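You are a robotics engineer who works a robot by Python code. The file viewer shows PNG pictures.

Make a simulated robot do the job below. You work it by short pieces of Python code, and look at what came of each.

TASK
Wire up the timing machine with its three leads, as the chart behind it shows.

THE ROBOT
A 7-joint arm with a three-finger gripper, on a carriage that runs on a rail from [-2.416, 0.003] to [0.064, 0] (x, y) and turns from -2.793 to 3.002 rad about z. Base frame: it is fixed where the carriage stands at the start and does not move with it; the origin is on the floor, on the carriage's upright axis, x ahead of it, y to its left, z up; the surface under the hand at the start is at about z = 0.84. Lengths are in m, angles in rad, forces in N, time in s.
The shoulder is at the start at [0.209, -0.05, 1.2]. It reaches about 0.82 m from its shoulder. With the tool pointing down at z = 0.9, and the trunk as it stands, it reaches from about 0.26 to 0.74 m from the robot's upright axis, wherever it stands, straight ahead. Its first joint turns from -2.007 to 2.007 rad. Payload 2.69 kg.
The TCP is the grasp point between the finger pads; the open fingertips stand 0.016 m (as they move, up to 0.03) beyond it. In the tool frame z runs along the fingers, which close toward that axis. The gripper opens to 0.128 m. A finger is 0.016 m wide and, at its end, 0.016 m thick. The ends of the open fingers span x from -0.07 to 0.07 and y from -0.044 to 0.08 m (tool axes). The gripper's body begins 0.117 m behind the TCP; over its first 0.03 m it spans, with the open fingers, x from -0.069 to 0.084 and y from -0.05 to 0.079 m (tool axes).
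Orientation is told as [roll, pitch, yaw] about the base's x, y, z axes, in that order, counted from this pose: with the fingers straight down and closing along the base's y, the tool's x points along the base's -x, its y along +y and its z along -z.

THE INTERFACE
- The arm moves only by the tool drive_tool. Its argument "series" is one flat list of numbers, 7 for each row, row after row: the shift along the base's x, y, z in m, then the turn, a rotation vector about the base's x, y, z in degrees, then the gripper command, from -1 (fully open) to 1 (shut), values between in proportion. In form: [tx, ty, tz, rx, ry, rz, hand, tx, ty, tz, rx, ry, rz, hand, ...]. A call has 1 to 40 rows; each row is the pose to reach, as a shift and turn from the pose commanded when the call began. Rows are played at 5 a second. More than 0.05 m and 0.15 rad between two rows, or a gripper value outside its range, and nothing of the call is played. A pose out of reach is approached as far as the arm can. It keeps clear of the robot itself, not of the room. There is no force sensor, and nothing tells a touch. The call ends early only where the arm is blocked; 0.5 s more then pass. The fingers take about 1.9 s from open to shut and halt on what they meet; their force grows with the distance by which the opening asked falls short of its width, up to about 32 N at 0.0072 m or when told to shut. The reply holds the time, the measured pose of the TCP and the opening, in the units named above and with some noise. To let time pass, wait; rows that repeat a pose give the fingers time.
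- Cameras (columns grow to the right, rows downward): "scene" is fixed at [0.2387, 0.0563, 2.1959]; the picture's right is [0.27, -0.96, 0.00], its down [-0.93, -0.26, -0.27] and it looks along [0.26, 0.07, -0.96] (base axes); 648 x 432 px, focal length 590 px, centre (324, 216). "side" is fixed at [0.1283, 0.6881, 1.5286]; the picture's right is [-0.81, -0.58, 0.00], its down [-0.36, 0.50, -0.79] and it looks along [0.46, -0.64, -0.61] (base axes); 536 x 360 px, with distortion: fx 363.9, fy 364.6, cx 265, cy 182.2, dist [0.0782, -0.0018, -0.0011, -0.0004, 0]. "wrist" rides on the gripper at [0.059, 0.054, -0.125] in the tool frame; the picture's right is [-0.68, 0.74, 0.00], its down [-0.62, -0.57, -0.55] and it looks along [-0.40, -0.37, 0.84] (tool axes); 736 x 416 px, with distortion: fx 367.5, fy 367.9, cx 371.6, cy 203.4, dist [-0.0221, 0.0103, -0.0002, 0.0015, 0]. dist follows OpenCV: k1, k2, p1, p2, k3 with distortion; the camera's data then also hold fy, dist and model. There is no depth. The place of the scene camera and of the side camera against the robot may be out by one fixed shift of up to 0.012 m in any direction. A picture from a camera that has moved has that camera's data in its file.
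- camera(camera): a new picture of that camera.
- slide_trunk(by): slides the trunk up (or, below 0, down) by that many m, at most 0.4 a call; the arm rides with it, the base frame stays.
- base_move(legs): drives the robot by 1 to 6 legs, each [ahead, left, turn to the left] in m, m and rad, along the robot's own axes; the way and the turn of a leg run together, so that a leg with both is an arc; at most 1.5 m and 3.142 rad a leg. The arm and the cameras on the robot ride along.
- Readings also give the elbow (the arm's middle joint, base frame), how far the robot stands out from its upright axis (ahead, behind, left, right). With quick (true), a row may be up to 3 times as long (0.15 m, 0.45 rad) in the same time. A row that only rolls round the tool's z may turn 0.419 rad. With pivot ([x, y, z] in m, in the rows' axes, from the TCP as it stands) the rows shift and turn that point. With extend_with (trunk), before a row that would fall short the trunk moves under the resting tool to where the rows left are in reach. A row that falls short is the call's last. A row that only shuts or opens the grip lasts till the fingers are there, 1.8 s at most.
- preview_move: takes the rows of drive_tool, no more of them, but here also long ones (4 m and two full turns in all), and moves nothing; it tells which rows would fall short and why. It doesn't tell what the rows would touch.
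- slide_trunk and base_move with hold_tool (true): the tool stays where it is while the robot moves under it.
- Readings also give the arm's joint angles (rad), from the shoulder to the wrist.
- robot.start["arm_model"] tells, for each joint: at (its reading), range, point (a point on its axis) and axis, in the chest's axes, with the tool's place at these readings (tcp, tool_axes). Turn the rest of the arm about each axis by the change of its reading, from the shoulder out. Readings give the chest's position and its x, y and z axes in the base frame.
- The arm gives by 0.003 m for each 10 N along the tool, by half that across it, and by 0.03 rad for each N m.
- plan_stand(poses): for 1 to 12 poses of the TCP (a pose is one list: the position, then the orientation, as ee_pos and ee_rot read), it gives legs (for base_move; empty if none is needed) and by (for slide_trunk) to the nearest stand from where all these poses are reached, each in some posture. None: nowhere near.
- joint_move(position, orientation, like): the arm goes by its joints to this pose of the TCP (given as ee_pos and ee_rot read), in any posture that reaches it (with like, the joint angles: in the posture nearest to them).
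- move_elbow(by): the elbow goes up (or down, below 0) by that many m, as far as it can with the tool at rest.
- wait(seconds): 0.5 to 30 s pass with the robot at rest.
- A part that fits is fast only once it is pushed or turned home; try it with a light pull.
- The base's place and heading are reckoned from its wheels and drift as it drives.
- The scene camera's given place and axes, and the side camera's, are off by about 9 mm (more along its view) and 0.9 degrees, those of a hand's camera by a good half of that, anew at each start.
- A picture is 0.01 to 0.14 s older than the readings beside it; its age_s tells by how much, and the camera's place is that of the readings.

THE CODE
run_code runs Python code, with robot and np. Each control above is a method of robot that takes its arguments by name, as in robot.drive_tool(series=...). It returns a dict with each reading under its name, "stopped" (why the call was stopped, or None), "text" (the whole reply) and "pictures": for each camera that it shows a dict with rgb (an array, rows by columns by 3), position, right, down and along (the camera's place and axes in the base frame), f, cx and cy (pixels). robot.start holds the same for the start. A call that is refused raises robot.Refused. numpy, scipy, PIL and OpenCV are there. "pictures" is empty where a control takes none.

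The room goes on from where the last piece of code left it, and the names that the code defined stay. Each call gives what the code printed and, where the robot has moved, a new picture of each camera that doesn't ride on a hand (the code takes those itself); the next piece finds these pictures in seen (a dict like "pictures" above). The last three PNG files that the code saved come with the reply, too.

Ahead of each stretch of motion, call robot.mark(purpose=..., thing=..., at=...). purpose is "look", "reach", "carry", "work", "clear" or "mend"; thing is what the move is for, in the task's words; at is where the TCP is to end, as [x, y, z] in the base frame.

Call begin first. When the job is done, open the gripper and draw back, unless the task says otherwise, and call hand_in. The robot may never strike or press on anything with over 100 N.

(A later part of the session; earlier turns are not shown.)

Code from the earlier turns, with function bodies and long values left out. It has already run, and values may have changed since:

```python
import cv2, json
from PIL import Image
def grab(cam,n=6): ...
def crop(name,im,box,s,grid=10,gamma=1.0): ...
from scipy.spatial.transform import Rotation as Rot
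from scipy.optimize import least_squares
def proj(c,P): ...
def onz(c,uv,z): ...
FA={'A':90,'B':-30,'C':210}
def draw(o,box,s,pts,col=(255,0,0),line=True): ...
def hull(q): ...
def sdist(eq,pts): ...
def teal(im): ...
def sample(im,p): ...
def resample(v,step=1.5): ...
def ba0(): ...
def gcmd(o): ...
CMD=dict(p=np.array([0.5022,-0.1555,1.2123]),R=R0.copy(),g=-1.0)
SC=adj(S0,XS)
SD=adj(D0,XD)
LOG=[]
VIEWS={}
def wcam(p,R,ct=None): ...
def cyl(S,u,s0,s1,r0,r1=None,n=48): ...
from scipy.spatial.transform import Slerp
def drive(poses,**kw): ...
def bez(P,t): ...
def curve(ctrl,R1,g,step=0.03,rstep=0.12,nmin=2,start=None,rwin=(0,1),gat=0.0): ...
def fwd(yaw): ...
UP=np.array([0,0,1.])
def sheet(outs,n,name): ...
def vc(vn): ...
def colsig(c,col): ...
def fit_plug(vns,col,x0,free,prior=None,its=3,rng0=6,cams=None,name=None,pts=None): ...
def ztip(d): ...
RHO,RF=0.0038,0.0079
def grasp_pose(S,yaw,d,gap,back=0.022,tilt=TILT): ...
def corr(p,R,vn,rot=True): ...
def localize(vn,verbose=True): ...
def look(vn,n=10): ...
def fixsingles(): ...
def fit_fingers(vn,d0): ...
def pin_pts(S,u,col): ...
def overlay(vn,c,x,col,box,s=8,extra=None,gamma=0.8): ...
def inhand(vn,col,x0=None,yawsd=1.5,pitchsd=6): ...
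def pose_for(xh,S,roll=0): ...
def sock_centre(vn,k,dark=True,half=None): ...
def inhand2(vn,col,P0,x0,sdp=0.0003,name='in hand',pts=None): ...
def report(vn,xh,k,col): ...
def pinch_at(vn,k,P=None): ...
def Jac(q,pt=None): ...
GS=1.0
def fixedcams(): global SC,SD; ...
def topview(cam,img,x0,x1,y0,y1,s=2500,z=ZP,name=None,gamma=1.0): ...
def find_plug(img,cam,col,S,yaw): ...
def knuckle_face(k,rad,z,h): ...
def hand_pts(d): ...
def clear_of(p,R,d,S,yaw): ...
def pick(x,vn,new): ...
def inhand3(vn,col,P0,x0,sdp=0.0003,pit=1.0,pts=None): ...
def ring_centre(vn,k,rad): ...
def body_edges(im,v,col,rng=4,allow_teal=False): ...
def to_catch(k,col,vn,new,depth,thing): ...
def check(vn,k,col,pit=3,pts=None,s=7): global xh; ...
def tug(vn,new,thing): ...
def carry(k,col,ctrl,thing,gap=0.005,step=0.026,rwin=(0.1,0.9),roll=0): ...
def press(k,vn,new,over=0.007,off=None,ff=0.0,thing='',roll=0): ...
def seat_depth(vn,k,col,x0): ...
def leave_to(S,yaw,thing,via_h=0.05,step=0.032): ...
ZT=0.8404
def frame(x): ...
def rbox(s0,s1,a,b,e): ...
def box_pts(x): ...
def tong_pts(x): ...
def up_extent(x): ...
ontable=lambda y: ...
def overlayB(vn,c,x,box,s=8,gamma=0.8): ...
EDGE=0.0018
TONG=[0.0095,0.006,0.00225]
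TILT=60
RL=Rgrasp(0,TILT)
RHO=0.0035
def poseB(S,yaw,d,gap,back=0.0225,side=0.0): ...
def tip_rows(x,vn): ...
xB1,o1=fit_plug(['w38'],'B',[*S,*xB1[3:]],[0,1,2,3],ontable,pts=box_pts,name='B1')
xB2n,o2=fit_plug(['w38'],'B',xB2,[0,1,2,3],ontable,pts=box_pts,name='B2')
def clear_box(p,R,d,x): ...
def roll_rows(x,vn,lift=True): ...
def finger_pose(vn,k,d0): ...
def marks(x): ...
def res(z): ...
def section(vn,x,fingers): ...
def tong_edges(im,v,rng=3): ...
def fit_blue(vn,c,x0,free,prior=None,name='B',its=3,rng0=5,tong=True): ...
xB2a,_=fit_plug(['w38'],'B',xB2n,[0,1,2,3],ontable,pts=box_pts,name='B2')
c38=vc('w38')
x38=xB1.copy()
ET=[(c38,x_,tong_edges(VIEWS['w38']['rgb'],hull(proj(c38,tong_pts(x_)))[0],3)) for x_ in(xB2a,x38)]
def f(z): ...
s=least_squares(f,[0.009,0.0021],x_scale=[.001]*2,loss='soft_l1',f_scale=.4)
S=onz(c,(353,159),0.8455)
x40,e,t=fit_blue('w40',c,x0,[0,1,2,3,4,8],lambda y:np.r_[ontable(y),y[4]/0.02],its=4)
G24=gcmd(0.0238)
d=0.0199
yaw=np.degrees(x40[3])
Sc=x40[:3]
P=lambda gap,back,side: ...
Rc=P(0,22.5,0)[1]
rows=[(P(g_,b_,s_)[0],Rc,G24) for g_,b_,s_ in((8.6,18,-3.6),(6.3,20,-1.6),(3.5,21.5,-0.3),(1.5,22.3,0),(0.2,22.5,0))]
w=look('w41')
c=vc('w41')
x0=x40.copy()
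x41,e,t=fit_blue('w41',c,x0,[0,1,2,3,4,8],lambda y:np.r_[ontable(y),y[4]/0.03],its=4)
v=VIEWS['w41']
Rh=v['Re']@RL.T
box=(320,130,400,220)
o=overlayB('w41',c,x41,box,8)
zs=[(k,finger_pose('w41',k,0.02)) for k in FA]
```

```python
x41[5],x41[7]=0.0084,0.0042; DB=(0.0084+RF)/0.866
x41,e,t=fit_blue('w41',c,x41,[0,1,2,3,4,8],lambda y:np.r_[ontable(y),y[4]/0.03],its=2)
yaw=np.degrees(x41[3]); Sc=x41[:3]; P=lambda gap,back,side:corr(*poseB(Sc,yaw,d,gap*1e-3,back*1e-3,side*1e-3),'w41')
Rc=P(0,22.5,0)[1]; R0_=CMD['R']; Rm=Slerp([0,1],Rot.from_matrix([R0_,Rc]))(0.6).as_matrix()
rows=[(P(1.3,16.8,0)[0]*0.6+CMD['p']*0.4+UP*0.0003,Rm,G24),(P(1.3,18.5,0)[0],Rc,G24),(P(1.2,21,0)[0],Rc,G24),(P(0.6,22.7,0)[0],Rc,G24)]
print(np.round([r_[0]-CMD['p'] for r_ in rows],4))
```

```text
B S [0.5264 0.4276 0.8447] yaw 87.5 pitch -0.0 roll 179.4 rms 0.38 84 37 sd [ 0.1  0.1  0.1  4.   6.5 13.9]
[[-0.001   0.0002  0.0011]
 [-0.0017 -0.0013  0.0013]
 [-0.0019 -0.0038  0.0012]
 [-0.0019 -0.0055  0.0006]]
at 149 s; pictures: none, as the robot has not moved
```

```python
assert np.linalg.norm(rows[-1][0]-CMD['p'])<0.009
drive(rows); w=look('w42'); c=vc('w42')
x42,e,t=fit_blue('w42',c,x41,[0,1,2,3,4,8],lambda y:np.r_[ontable(y),y[4]/0.03],its=4,rng0=7)
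v=VIEWS['w42']; Rh=v['Re']@RL.T; print('in hand',Rh.T@(x42[:3]-v['pe']),np.degrees(x42[3])-np.degrees(np.arctan2(Rh[1,0],Rh[0,0])))
box=(320,120,410,220); o=overlayB('w42',c,x42,box,8); Image.fromarray(o).save('a.png')
zs=[(k,finger_pose('w42',k,0.02)) for k in FA]
```

```text
t 150.5 stopped None pos [0.5237 0.3877 0.8696] err mm [-0.37  0.06  0.65] rot err deg [ 0.12 -0.1   0.44] open 0.0241 q [-0.682, 0.543, 1.374, 1.714, -1.086, -1.218, 1.967]
w42 14 marks rms 0.06 pe [0.5239 0.3882 0.87  ] pe-cmd [-0.19  0.56  1.05] [ 0.08 -0.14  0.46] sd [0.33 0.23 0.25]
B S [0.5283 0.4251 0.8463] yaw 81.2 pitch 0.6 roll 167.1 rms 0.16 94 23 sd [ 0.1  0.2  0.2  4.1  5.4 14.9]
in hand [ 0.0371 -0.003  -0.0237] -6.711327769138961
A [19.9 28.8] 46
B [19.9 28.9] 41
C [19.8 28.8] 11
at 151 s; pictures: scene, side, a.png
```

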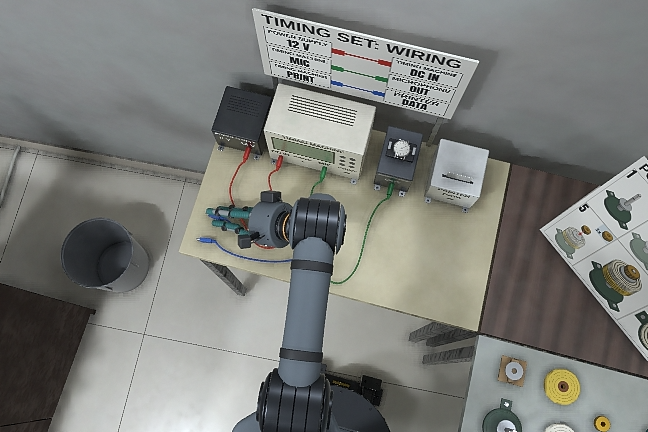

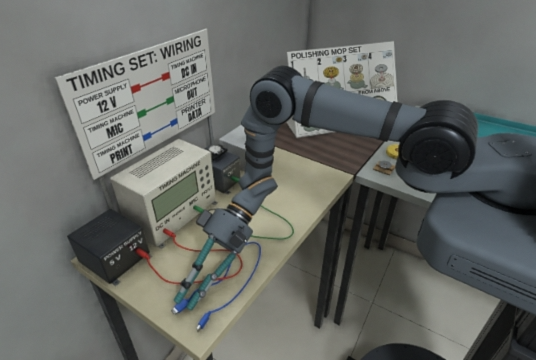

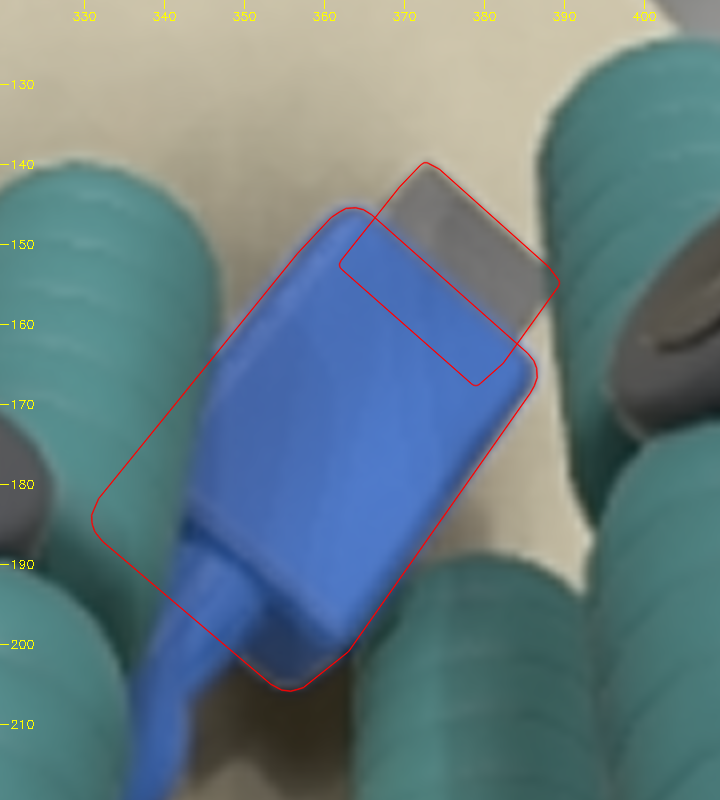

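```python
import inspect
from PIL import Image
Image.fromarray(np.clip(VIEWS['w42']['rgb'],0,255).astype(np.uint8)).resize((1472,832),Image.LANCZOS).save('a.png')
sc=grab('scene',6); sd=grab('side',6)
Image.fromarray(np.clip(sc['rgb'],0,255).astype(np.uint8)).resize((1296,864),Image.LANCZOS).save('b.png')
Image.fromarray(np.clip(sd['rgb'],0,255).astype(np.uint8)).resize((1340,900),Image.LANCZOS).save('c.png')
```

```text
at 151 s; pictures: a.png, b.png, c.png
```

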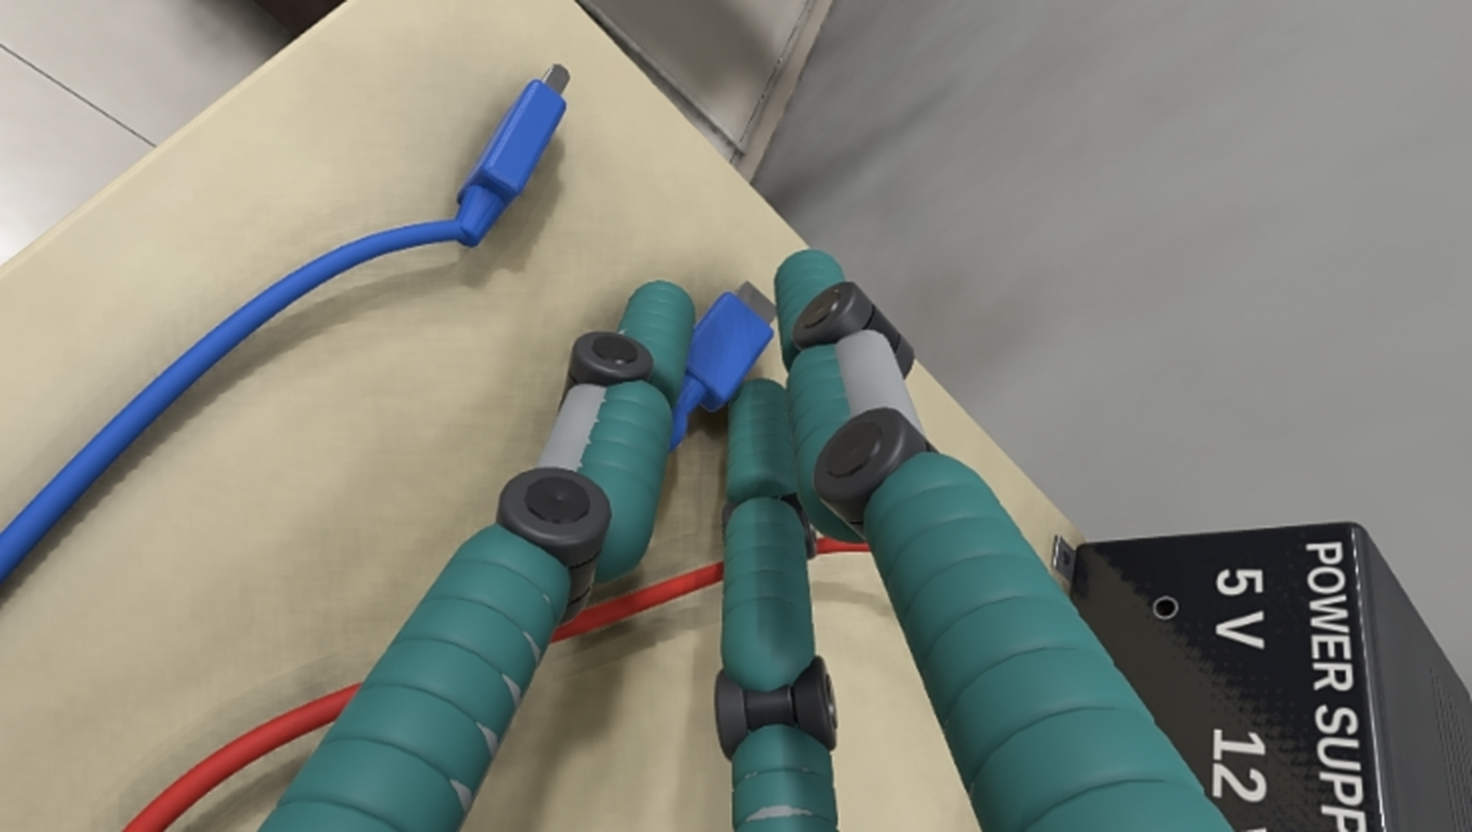

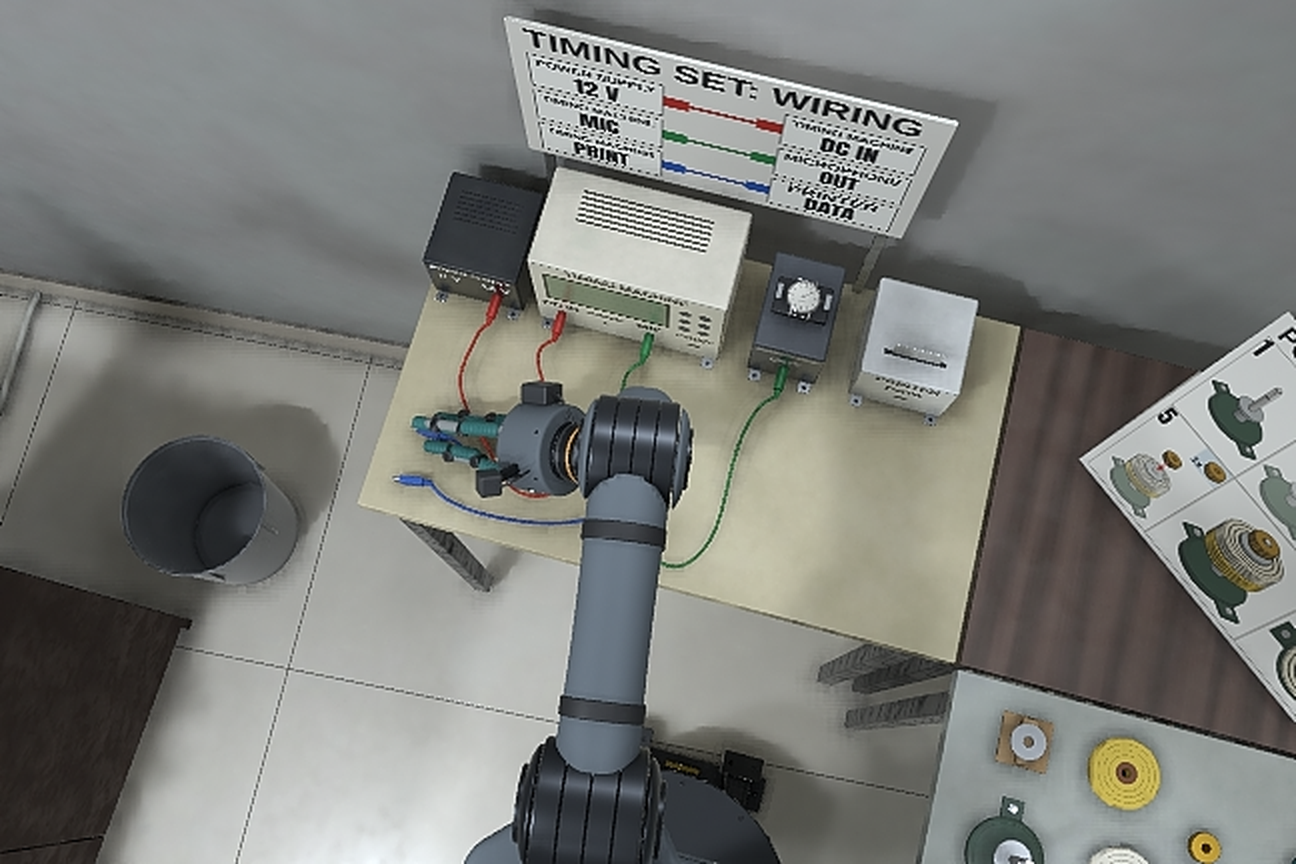

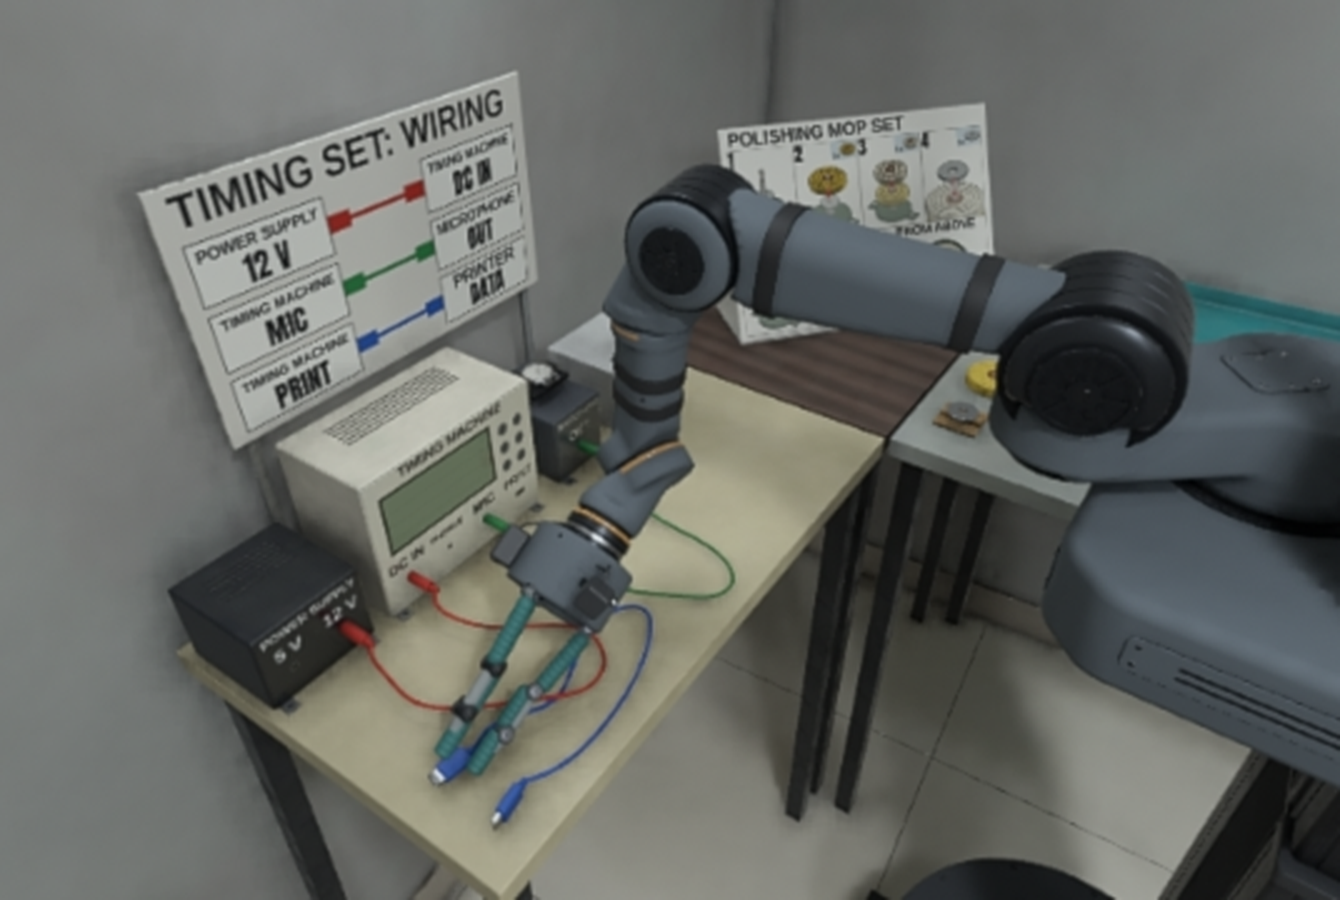

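```python
print('RF',RF,'RHO',RHO,'EDGE',EDGE,'DB',DB,'FA',FA,'TILT',TILT)
fs=[(k,finger_pose('w42',k,0.024)) for k in 'BC']
o=section('w42',x42,fs); Image.fromarray(o).save('a.png')
Image.fromarray(overlayB('w42',vc('w42'),x42,(300,110,420,240),8)).save('b.png')
v=VIEWS['w42']; print(v['pe'],v['cmd'][0], LOG[-1]['ee_pos'])
print(poseB(x42[:3],np.degrees(x42[3]),DB,0.0002))
```

```text
RF 0.0079 RHO 0.0035 EDGE 0.0018 DB 0.018822170900692842 FA {'A': 90, 'B': -30, 'C': 210} TILT 60
B [19.9 29. ] 41
few edges
C [24.  29.6] 0
[0.5239 0.3882 0.87  ] [0.5241 0.3876 0.869 ] [0.5237, 0.3877, 0.8696]
(array([0.5222, 0.3858, 0.8687]), array([[-0.9882,  0.0767,  0.1328],
       [ 0.1533,  0.4941,  0.8558],
       [ 0.    ,  0.866 , -0.5   ]]))
at 151 s; pictures: a.png, b.png
```

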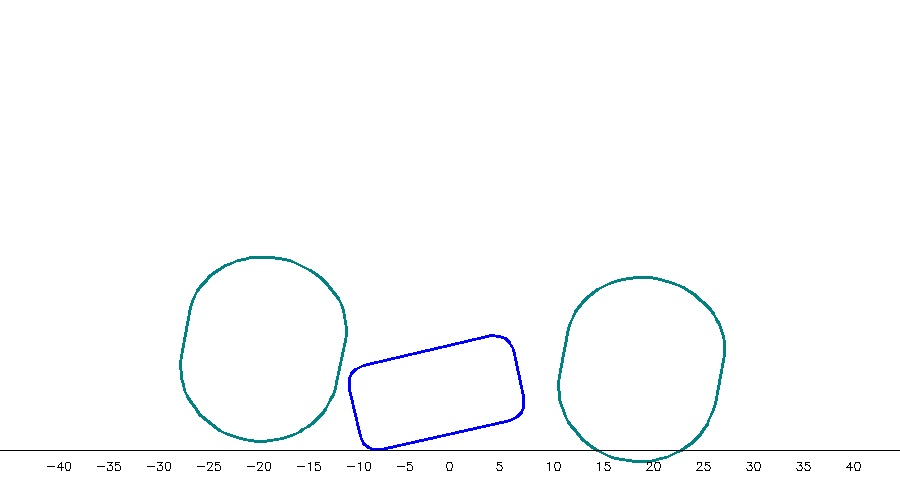

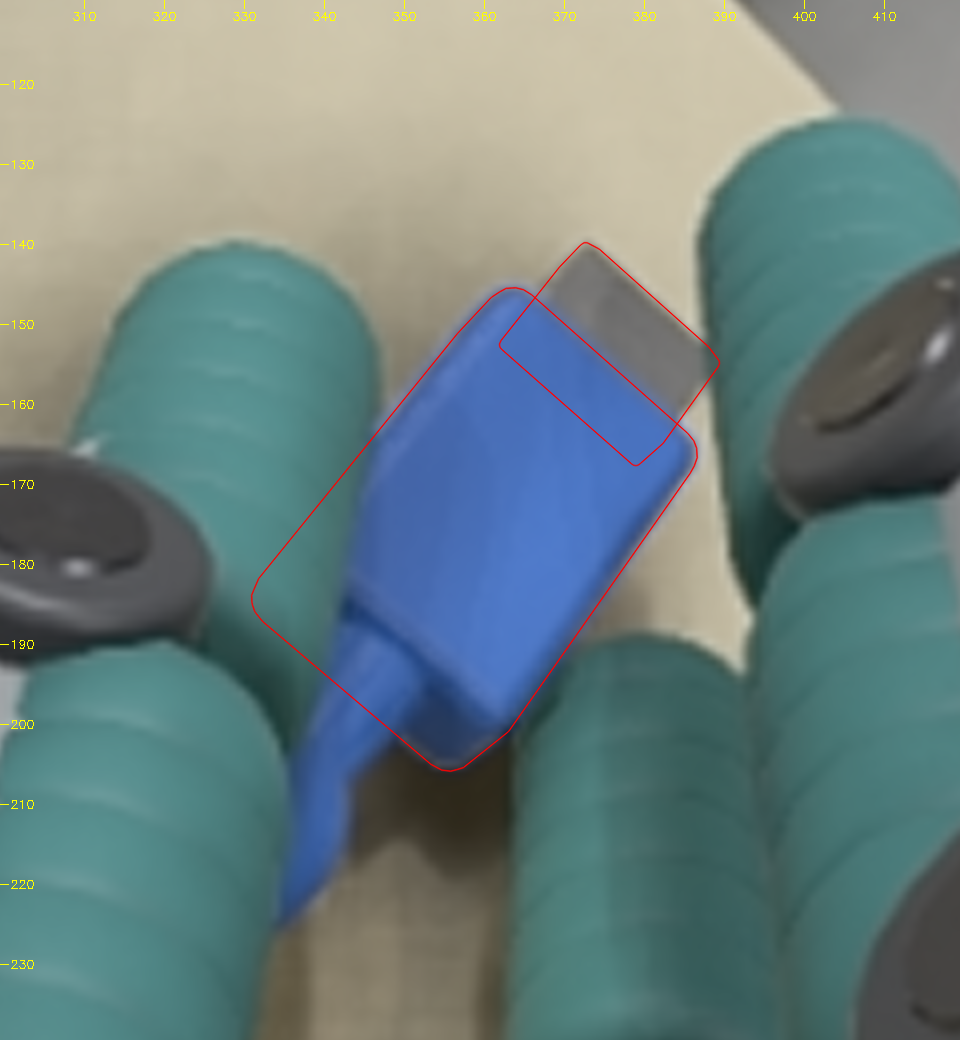

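```python
p,R=poseB(x42[:3],82.0,DB,0.0003,0.0228,-0.0002); pc,Rc=corr(p,R,'w42'); print(np.round((pc-CMD['p'])*1e3,1))
robot.mark(purpose='reach',thing='blue lead, first plug',at=[float(a) for a in p])
drive(curve([pc],Rc,G24,step=0.002,rstep=0.05))
look('w43')
x43,e,t=fit_blue('w43',vc('w43'),x42,[0,1,2,3,4,8],prior=lambda y:np.r_[ontable(y),(y[4]-0.011)/0.02])
v=VIEWS['w43']; Rh=v['Re']@RL.T; print('in hand',np.round(Rh.T@(x43[:3]-v['pe'])*1e3,1), 'hand yaw',np.degrees(np.arctan2(Rh[1,0],Rh[0,0])))
print('pinch',RL@np.array([0,-DB/2,ztip(DB)-RHO]))
fs=[(k,finger_pose('w43',k,0.020)) for k in 'BC']
Image.fromarray(section('w43',x43,fs)).save('a.png')
Image.fromarray(overlayB('w43',vc('w43'),x43,(300,110,420,240),8)).save('b.png')
```

```text
[-1.  -2.8 -1.2]
t 151.4 stopped None pos [0.5224 0.3855 0.8704] err mm [-0.67  0.63  2.6 ] rot err deg [ 0.53 -0.14  0.2 ] open 0.0241 q [-0.74, 0.616, 1.372, 1.808, -0.934, -1.255, 1.878]
w43 21 marks rms 0.05 pe [0.5223 0.386  0.8698] pe-cmd [-0.78  1.17  2.01] [ 0.53 -0.14  0.12] sd [0.28 0.22 0.22]
B S [0.5296 0.4238 0.8465] yaw 78.4 pitch 0.7 roll 165.4 rms 0.20 95 26 sd [ 0.1  0.2  0.2  4.2  5.4 15.1]
in hand [ 38.3  -1.7 -23.6] hand yaw 81.66955314398331
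pinch [ 0.0173  0.     -0.0208]
B [20.  28.9] 40
C [19.6 28.7] 11
at 151 s; pictures: scene, side, a.png, b.png
```

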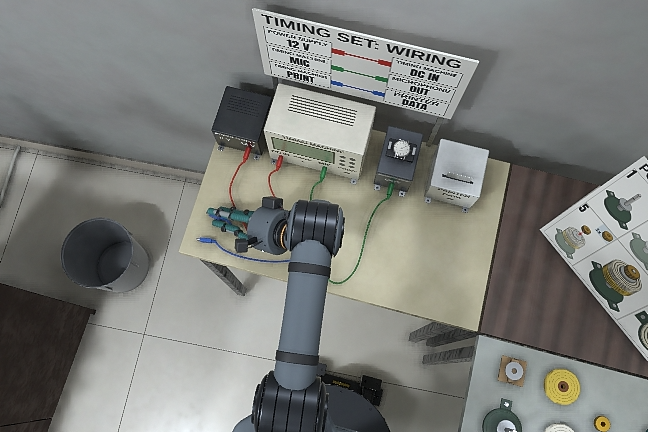

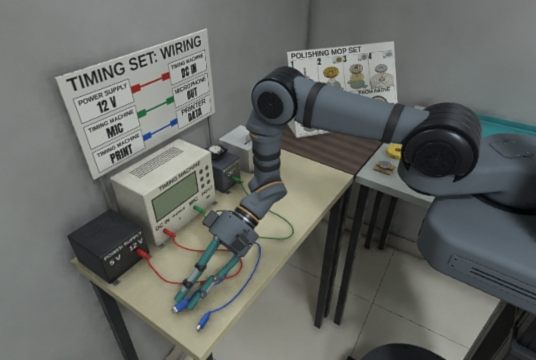

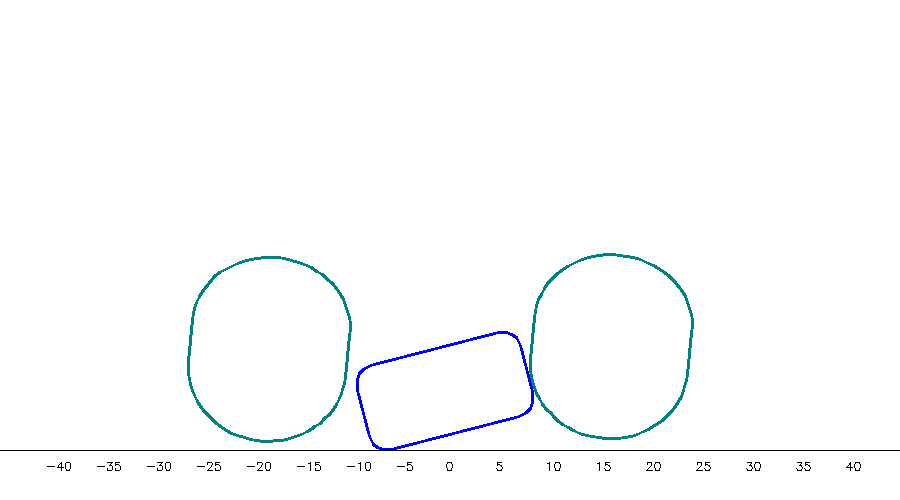

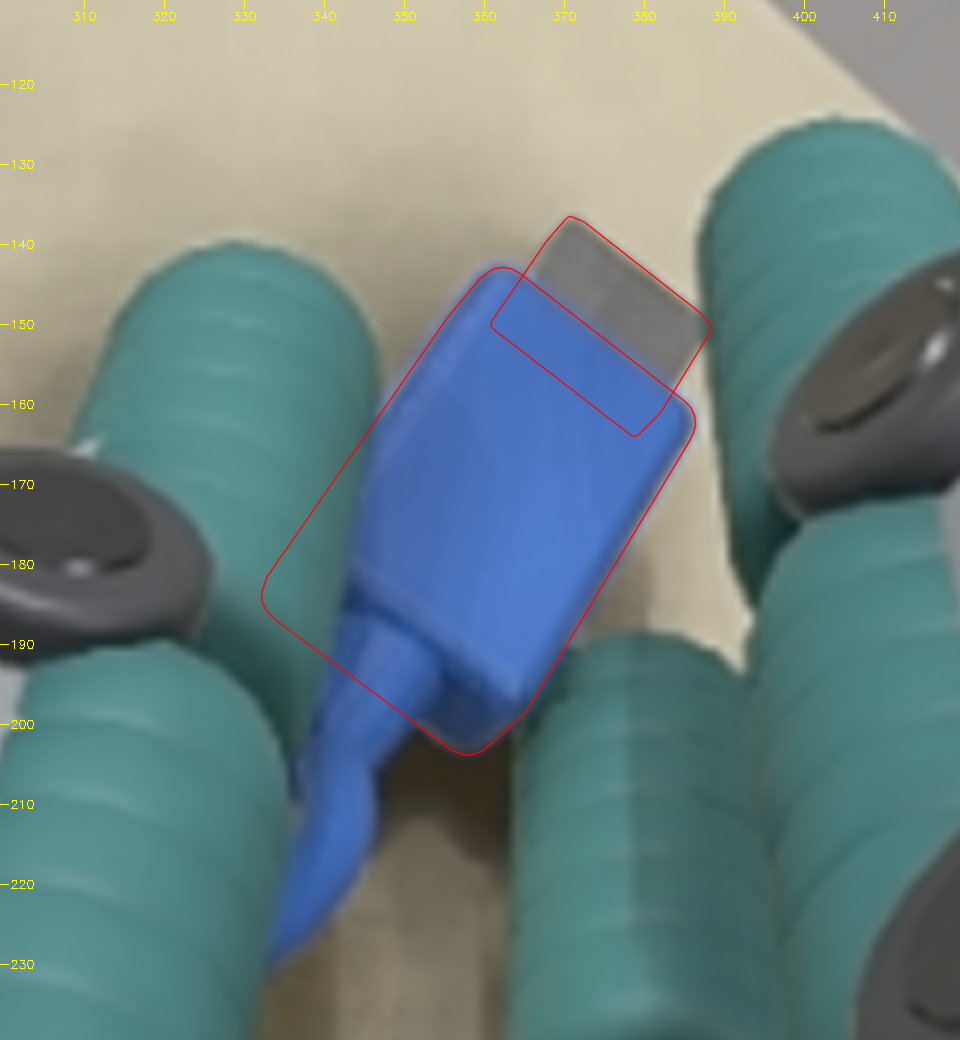

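```python
drive([(CMD['p'],CMD['R'],GS)])
look('w44')
v=VIEWS['w44']; Rh=v['Re']@RL.T; hy=np.arctan2(Rh[1,0],Rh[0,0])
x0=x43.copy(); x0[:3]=Rh.T@(x43[:3]-v['pe']); x0[3]-=hy
c0=wcam(np.zeros(3),RL)
xb,e,t=fit_blue('w44',c0,x0,[0,1,2,3,4,8],prior=lambda y:np.r_[(y[4]-0.011)/0.05,((y[:3]-0.021*frame(y)[:,0])[1])/0.0004])
fs=[(k,finger_pose('w44',k,0.019)) for k in 'ABC']
Image.fromarray(overlayB('w44',c0,xb,(300,110,420,240),8)).save('b.png')
```

```text
t 156.5 stopped None pos [0.5231 0.3858 0.8691] err mm [0.03 0.93 1.3 ] rot err deg [ 0.3  -0.11  0.26] open 0.0211 q [-0.738, 0.614, 1.37, 1.808, -0.939, -1.248, 1.88]
w44 21 marks rms 0.05 pe [0.5232 0.386  0.8691] pe-cmd [0.11 1.09 1.29] [ 0.3  -0.13  0.19] sd [0.27 0.22 0.21]
B S [ 0.0377 -0.0015 -0.0221] yaw -4.3 pitch -0.1 roll 164.6 rms 0.15 75 20 sd [ 0.5  0.2  0.5  6.4  8.  18.1]
A [18.4 28.7] 42
B [18.7 28.7] 38
C [18.6 28.7] 7
at 157 s; pictures: scene, side, b.png
```

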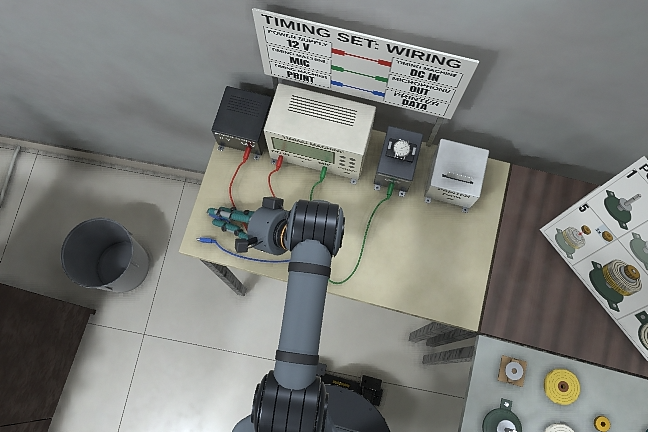

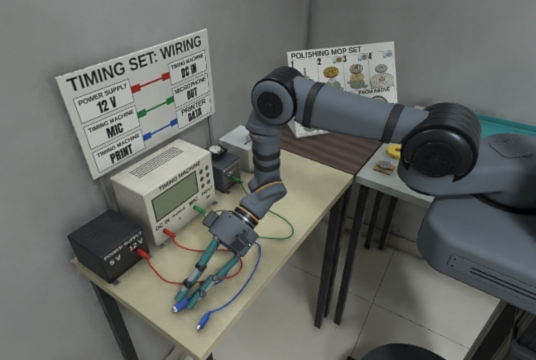

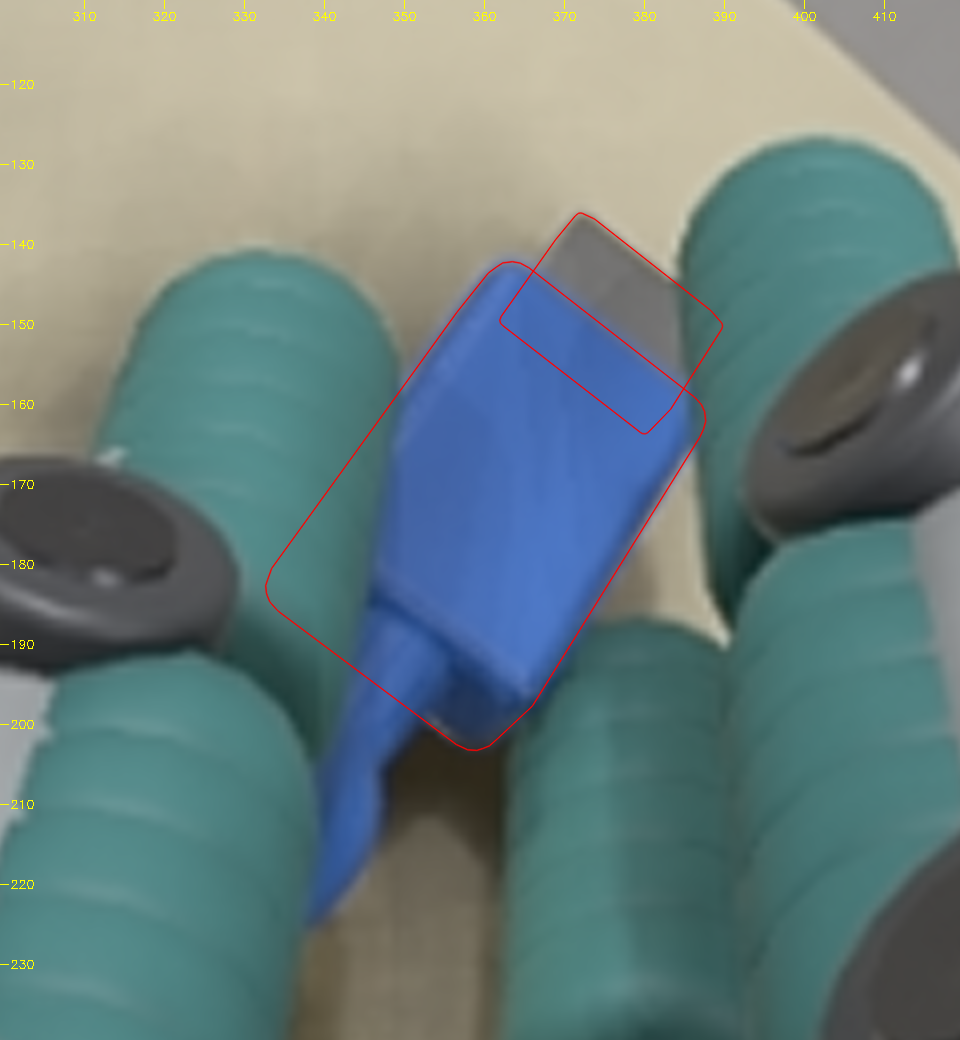

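```python
x44,e,t=fit_blue('w44',vc('w44'),x43,[0,1,2,3,4,8],prior=lambda y:np.r_[ontable(y),(y[4]-0.011)/0.03])
print('in hand',np.round(Rh.T@(x44[:3]-v['pe'])*1e3,1), np.degrees(x44[3]-hy))
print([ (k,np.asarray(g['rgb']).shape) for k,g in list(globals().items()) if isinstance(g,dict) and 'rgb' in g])
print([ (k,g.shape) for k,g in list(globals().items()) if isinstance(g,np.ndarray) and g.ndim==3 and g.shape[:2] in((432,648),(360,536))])
sc=grab('scene',6); sd=grab('side',6)
a=topview(SC,sc['rgb'],0.38,0.74,-0.2,0.5,1500,z=ZT+0.003); b=topview(SD,sd['rgb'],0.38,0.74,-0.2,0.5,1500,z=ZT+0.003)
sheet([a,b],1,'a.png')
c=topview(SC,robot.start['pictures']['scene']['rgb'],0.38,0.74,-0.2,0.5,1500,z=ZT+0.003); d=topview(SD,robot.start['pictures']['side']['rgb'],0.38,0.74,-0.2,0.5,1500,z=ZT+0.003)
sheet([c,d],1,'b.png')
```

```text
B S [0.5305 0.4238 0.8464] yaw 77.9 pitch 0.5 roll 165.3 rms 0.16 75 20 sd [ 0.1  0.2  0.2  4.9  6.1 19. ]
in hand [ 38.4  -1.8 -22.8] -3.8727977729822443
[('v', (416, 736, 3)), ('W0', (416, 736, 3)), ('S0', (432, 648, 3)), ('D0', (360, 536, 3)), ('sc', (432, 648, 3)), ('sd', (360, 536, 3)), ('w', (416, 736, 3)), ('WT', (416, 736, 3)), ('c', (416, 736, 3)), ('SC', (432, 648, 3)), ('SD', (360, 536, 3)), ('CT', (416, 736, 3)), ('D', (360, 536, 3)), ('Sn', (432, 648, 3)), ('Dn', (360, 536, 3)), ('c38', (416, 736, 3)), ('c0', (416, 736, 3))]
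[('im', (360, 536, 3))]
at 160 s; pictures: a.png, b.png
```

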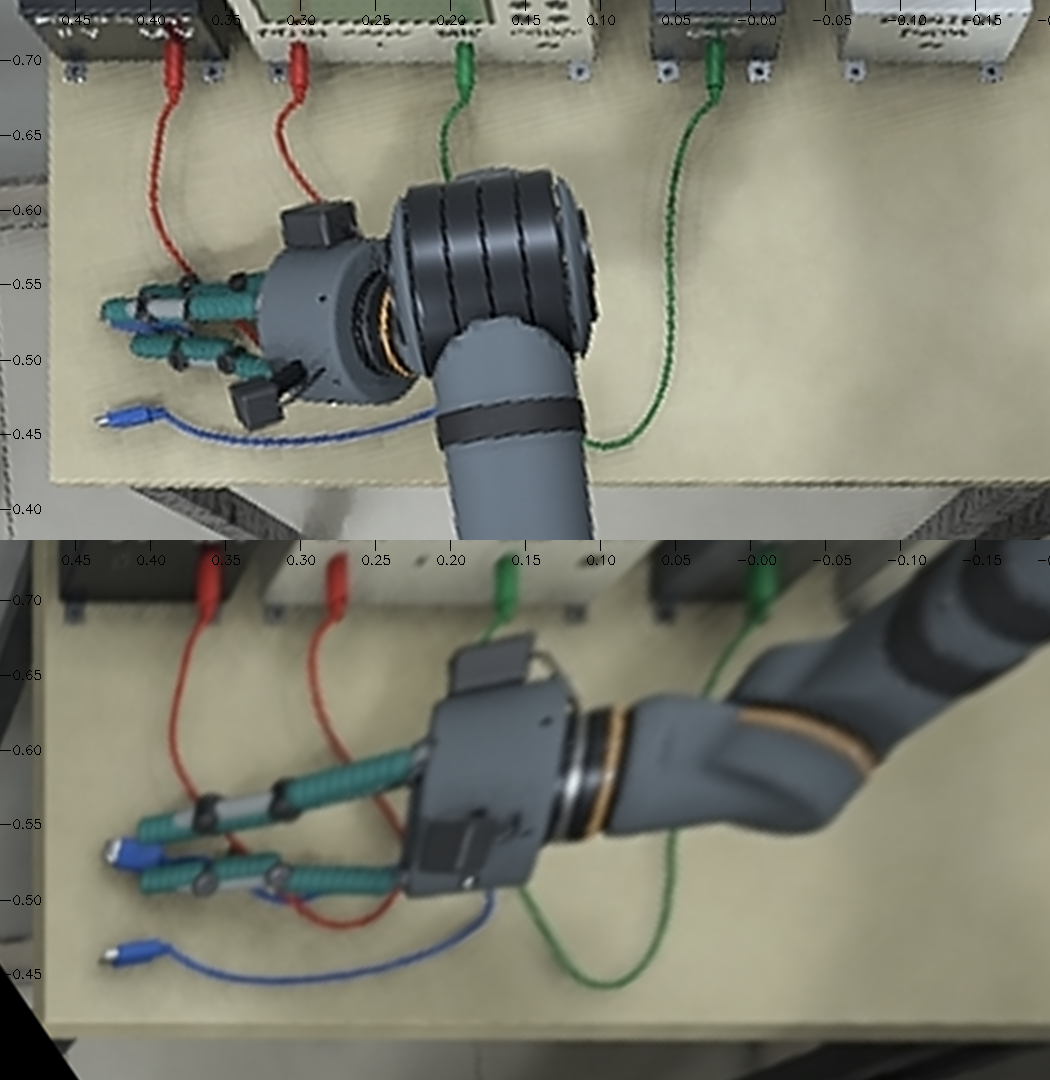

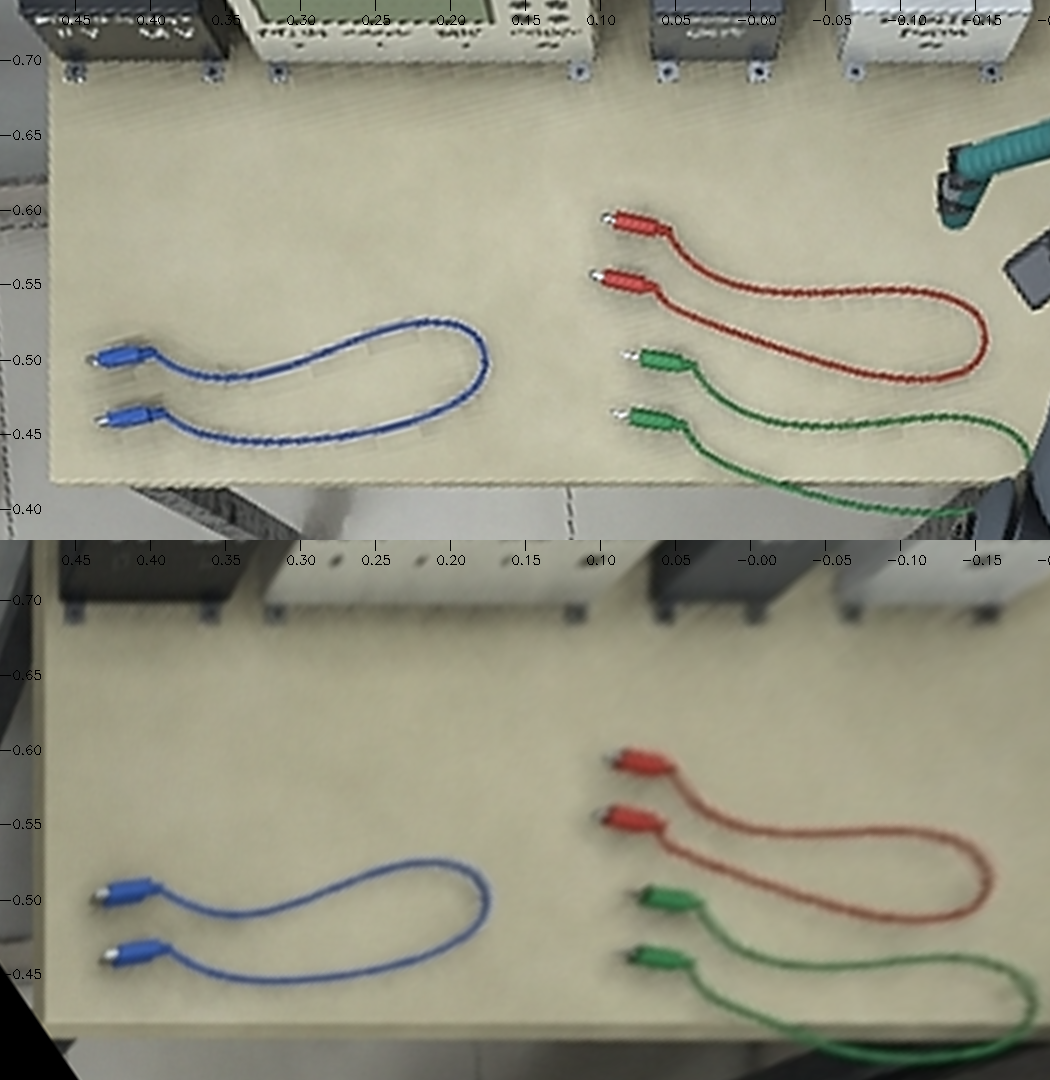

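```python
import time as _t
from scipy.interpolate import splprep, splev
def px2w(P): P=np.array(P,float); return np.stack([0.74-P[:,1]/1500,0.5-P[:,0]/1500,np.full(len(P),ZT+0.0025)],1)
def resamp(P,l):
    tck,_=splprep(P.T,s=0); Q=np.array(splev(np.linspace(0,1,500),tck)).T; s=np.r_[0,np.cumsum(np.linalg.norm(np.diff(Q,axis=0),axis=1))]; n=int(round(s[-1]/l))
    return np.stack([np.interp(np.linspace(0,s[-1],n+1),s,Q[:,i]) for i in range(3)],1)
BLU=resamp(px2w([(163,414),(200,433),(250,441),(300,441),(350,437),(400,426),(450,408),(478,388),(486,362),(478,338),(455,325),(425,322),(385,330),(340,346),(290,365),(240,377),(200,375),(175,365),(155,353)]),0.016)
RED=px2w([(186,120),(164,165),(172,215),(200,265),(240,312),(290,360),(340,385),(385,372),(402,335),(400,295),(375,255),(345,210),(305,165),(307,120)]); RED[:,2]+=np.array([.033,.018,.005,0,0,.005,.003,.004,.005,0,0,.004,.018,.033]); RED=resamp(RED,0.016)
def frames(P):
    t=np.diff(P,axis=0); l=np.linalg.norm(t,axis=1); t=t/l[:,None]; y=np.cross(UP,t); y/=np.linalg.norm(y,axis=1)[:,None]; return l,np.stack([t,y,np.cross(t,y)],2)
def cr(a,b): return np.stack([a[:,1]*b[:,2]-a[:,2]*b[:,1],a[:,2]*b[:,0]-a[:,0]*b[:,2],a[:,0]*b[:,1]-a[:,1]*b[:,0]],1)
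def cable_sim(path,T,Lg=0.045,mu=0.6,dt=6e-4,nrec=12):
    # blue: B2 shoulder, cable, B1 shoulder; path(t)->(rear point, frame of the held plug)
    B=np.vstack([BLU[0]+fwd(98.5)*0.036,BLU,BLU[-1]+fwd(97)*0.036]); nb=len(B); P=np.vstack([B,RED]); N=len(P)
    lb,Rb=frames(B); lr,Rr=frames(RED); l=np.r_[lb,lr]; R=np.vstack([Rb,Rr]); I0=np.r_[np.arange(nb-1),nb+np.arange(len(RED)-1)]; I1=I0+1
    J=np.r_[np.arange(nb-2),nb-1+np.arange(len(RED)-2)]; rest=R[J].transpose(0,2,1)@R[J+1]
    rho=0.02; m=np.full(N,rho*0.016); m[:2]=0.003; K=rho*9.81*Lg**3/0.016; ks=120.; In=rho*0.016**3*0.8*np.ones(len(l)); In[0]*=8
    V=np.zeros((N,3)); W=np.zeros((len(l),3)); rec=[]; n=int(T/dt); fix=P[[nb,nb+1,N-2,N-1]].copy(); E=np.eye(3)
    for it in range(n+1):
        if it%10==0:
            q,Rq=path(it*dt); A=P[I0[:nb-1]]; a=P[I1[:nb-1]]-A; C=P[I0[nb-1:]]; c=P[I1[nb-1:]]-C
            ii,jj=np.nonzero(np.linalg.norm((A+a/2)[:,None]-(C+c/2)[None],axis=2)<0.022); jj=jj+nb-1
        P[nb-2]=q; P[nb-1]=q+Rq[:,0]*0.036; R[nb-2]=Rq; V[nb-2:nb]=0; W[nb-2]=0; P[[nb,nb+1,N-2,N-1]]=fix; V[[nb,nb+1,N-2,N-1]]=0
        e=R[:,:,0]*l[:,None]; f=ks*(P[I1]-P[I0]-e)+0.02*(V[I1]-V[I0]); F=np.zeros((N,3)); F[I0]+=f; F[I1]-=f; Tq=cr(e,f)
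        D=R[J+1]@(R[J]@rest).transpose(0,2,1); s=0.5*np.stack([D[:,2,1]-D[:,1,2],D[:,0,2]-D[:,2,0],D[:,1,0]-D[:,0,1]],1)
        s*=K/np.sqrt(np.maximum((np.einsum('ijj->i',D)+1)/4,0.05))[:,None]; Tq[J]+=s; Tq[J+1]-=s
        if len(ii):
            A=P[I0[ii]]; a=P[I1[ii]]-A; C=P[I0[jj]]; c=P[I1[jj]]-C; r=A-C; aa=(a*a).sum(1); cc=(c*c).sum(1); ac=(a*c).sum(1); ar=(a*r).sum(1); c_r=(c*r).sum(1)
            u=np.clip((ac*c_r-ar*cc)/(aa*cc-ac**2+1e-14),0,1); w=np.clip((ac*u+c_r)/cc,0,1); u=np.clip((ac*w-ar)/aa,0,1)[:,None]; w=w[:,None]
            d=r+a*u-c*w; dn=np.linalg.norm(d,axis=1)[:,None]+1e-9; fn=40*np.maximum(0.005-dn,0); nn=d/dn
            vr=V[I0[ii]]*(1-u)+V[I1[ii]]*u-V[I0[jj]]*(1-w)-V[I1[jj]]*w; vr-=nn*(vr*nn).sum(1)[:,None]
            fc=fn*(nn-mu*vr/(np.linalg.norm(vr,axis=1)[:,None]+0.02))
            np.add.at(F,I0[ii],fc*(1-u)); np.add.at(F,I1[ii],fc*u); np.add.at(F,I0[jj],-fc*(1-w)); np.add.at(F,I1[jj],-fc*w)
        V+=dt*(F/m[:,None]-4*V); V[:,2]-=9.81*dt; W+=dt*(Tq/In[:,None]-60*W); W[0]*=0.9
        on=(P[:,0]>0.417)&(P[:,1]<0.468)&(P[:,2]>ZT-0.01); dv=np.maximum((ZT+0.0025-P[:,2])/dt-V[:,2],0)*on; dv=np.minimum(dv,np.maximum(0.1-V[:,2],0)); V[:,2]+=dv
        V[:,:2]*=np.maximum(1-mu*dv/(np.linalg.norm(V[:,:2],axis=1)+1e-12),0)[:,None]; P+=V*dt
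        S=np.zeros((len(l),3,3)); w=W*dt; S[:,0,1]=-w[:,2];S[:,0,2]=w[:,1];S[:,1,2]=-w[:,0]; S-=S.transpose(0,2,1); R=(E+S+0.5*S@S)@R
        if it%50==0: R=1.5*R-0.5*R@R.transpose(0,2,1)@R
        if it%(n//nrec)==0: rec.append(P.copy())
    return rec,nb,R
def showsim(rec,nb,idx):
    outs=[]
    for i in idx:
        P=rec[i]; o=np.full((300,400,3),255,np.uint8); T=lambda P:np.stack([(0.5-P[...,1])*800,(0.72-P[...,0])*800],-1).astype(np.int32)
        cv2.polylines(o,[T(np.array([[.72,.468],[.417,.468],[.417,0]]))],False,(150,150,150))
        segs=[(P[j:j+2,2].mean(),P[j:j+2],(0,0,255) if j<nb-1 else (255,0,0),6 if j in(0,nb-2) else 3) for j in range(len(P)-1) if j!=nb-1]
        for z,Q,col,w in sorted(segs,key=lambda s:s[0]): g=int(np.clip((z-ZT)*1500,0,220)); cv2.line(o,tuple(map(int,T(Q[0]))),tuple(map(int,T(Q[1]))),(col[0],g,col[2]),w)
        cv2.rectangle(o,(0,0),(399,299),(0,0,0)); outs.append(o)
    return outs
def mkpath(ctrl,yw,T=2.6,roll1=75,yaw1=0):
    q0=BLU[-1]; q1=x44[:3]-0.038*fwd(78); q1[2]=ZT+0.005
    def path(t):
        if t<0.8: u=min(1,t/0.6); return q0+(q1-q0)*u,Rot.from_euler('ZX',[97-19*u,roll1*u],degrees=True).as_matrix()
        u=min(1,(t-0.8)/T); e=0.35*u+0.65*(0.5-0.5*np.cos(np.pi*u)); a=np.clip((e-yw[0])/(yw[1]-yw[0]),0,1)
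        return bez([q1]+[np.array(c) for c in ctrl],e),Rot.from_euler('ZX',[78+(yaw1-78)*a,roll1+15*a],degrees=True).as_matrix()
    return path
t0=_t.time()
END=[(0.58,0.134,0.88),(0.645,0.134,0.876)]
rec,nb,_=cable_sim(mkpath([(0.46,0.39,0.96),(0.38,0.33,0.99),(0.40,0.14,0.96)]+END,(0.4,0.9)),3.6); print(_t.time()-t0)
sheet(showsim(rec,nb,[2,4,5,6,7,8,9,10,12]),3,'a.png')
```

```text
4.3724892139434814
at 160 s; pictures: a.png
```

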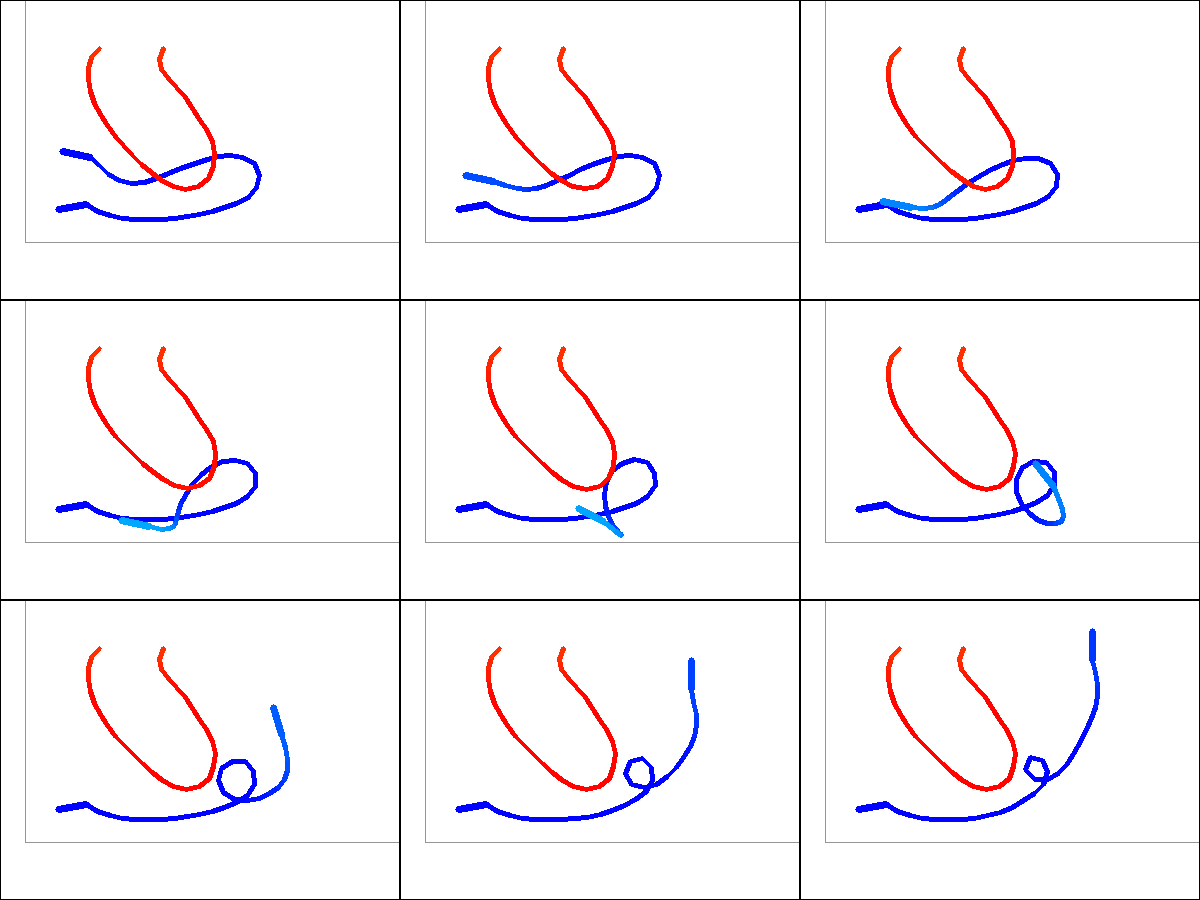

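```python
t0=_t.time(); outs=[]
cands=[([(0.47,0.37,0.89),(0.43,0.30,0.90),(0.44,0.13,0.90)]+END,(0.4,0.9)),
       ([(0.48,0.35,0.875),(0.44,0.28,0.875),(0.46,0.12,0.885)]+END,(0.45,0.9)),
       ([(0.50,0.33,0.90),(0.48,0.25,0.91),(0.50,0.12,0.90)]+END,(0.2,0.9))]
for cnd in cands:
    rec,nb,_=cable_sim(mkpath(*cnd),3.6); outs+=showsim(rec,nb,[5,6,7,8,12])
print(_t.time()-t0); sheet(outs,5,'a.png')
outs=[]
for cnd in cands:
    rec,nb,_=cable_sim(mkpath(*cnd),3.6,Lg=0.07,mu=0.5); outs+=showsim(rec,nb,[5,6,7,8,12])
sheet(outs,5,'b.png')
```

```text
13.763772010803223
at 160 s; pictures: a.png, b.png
```

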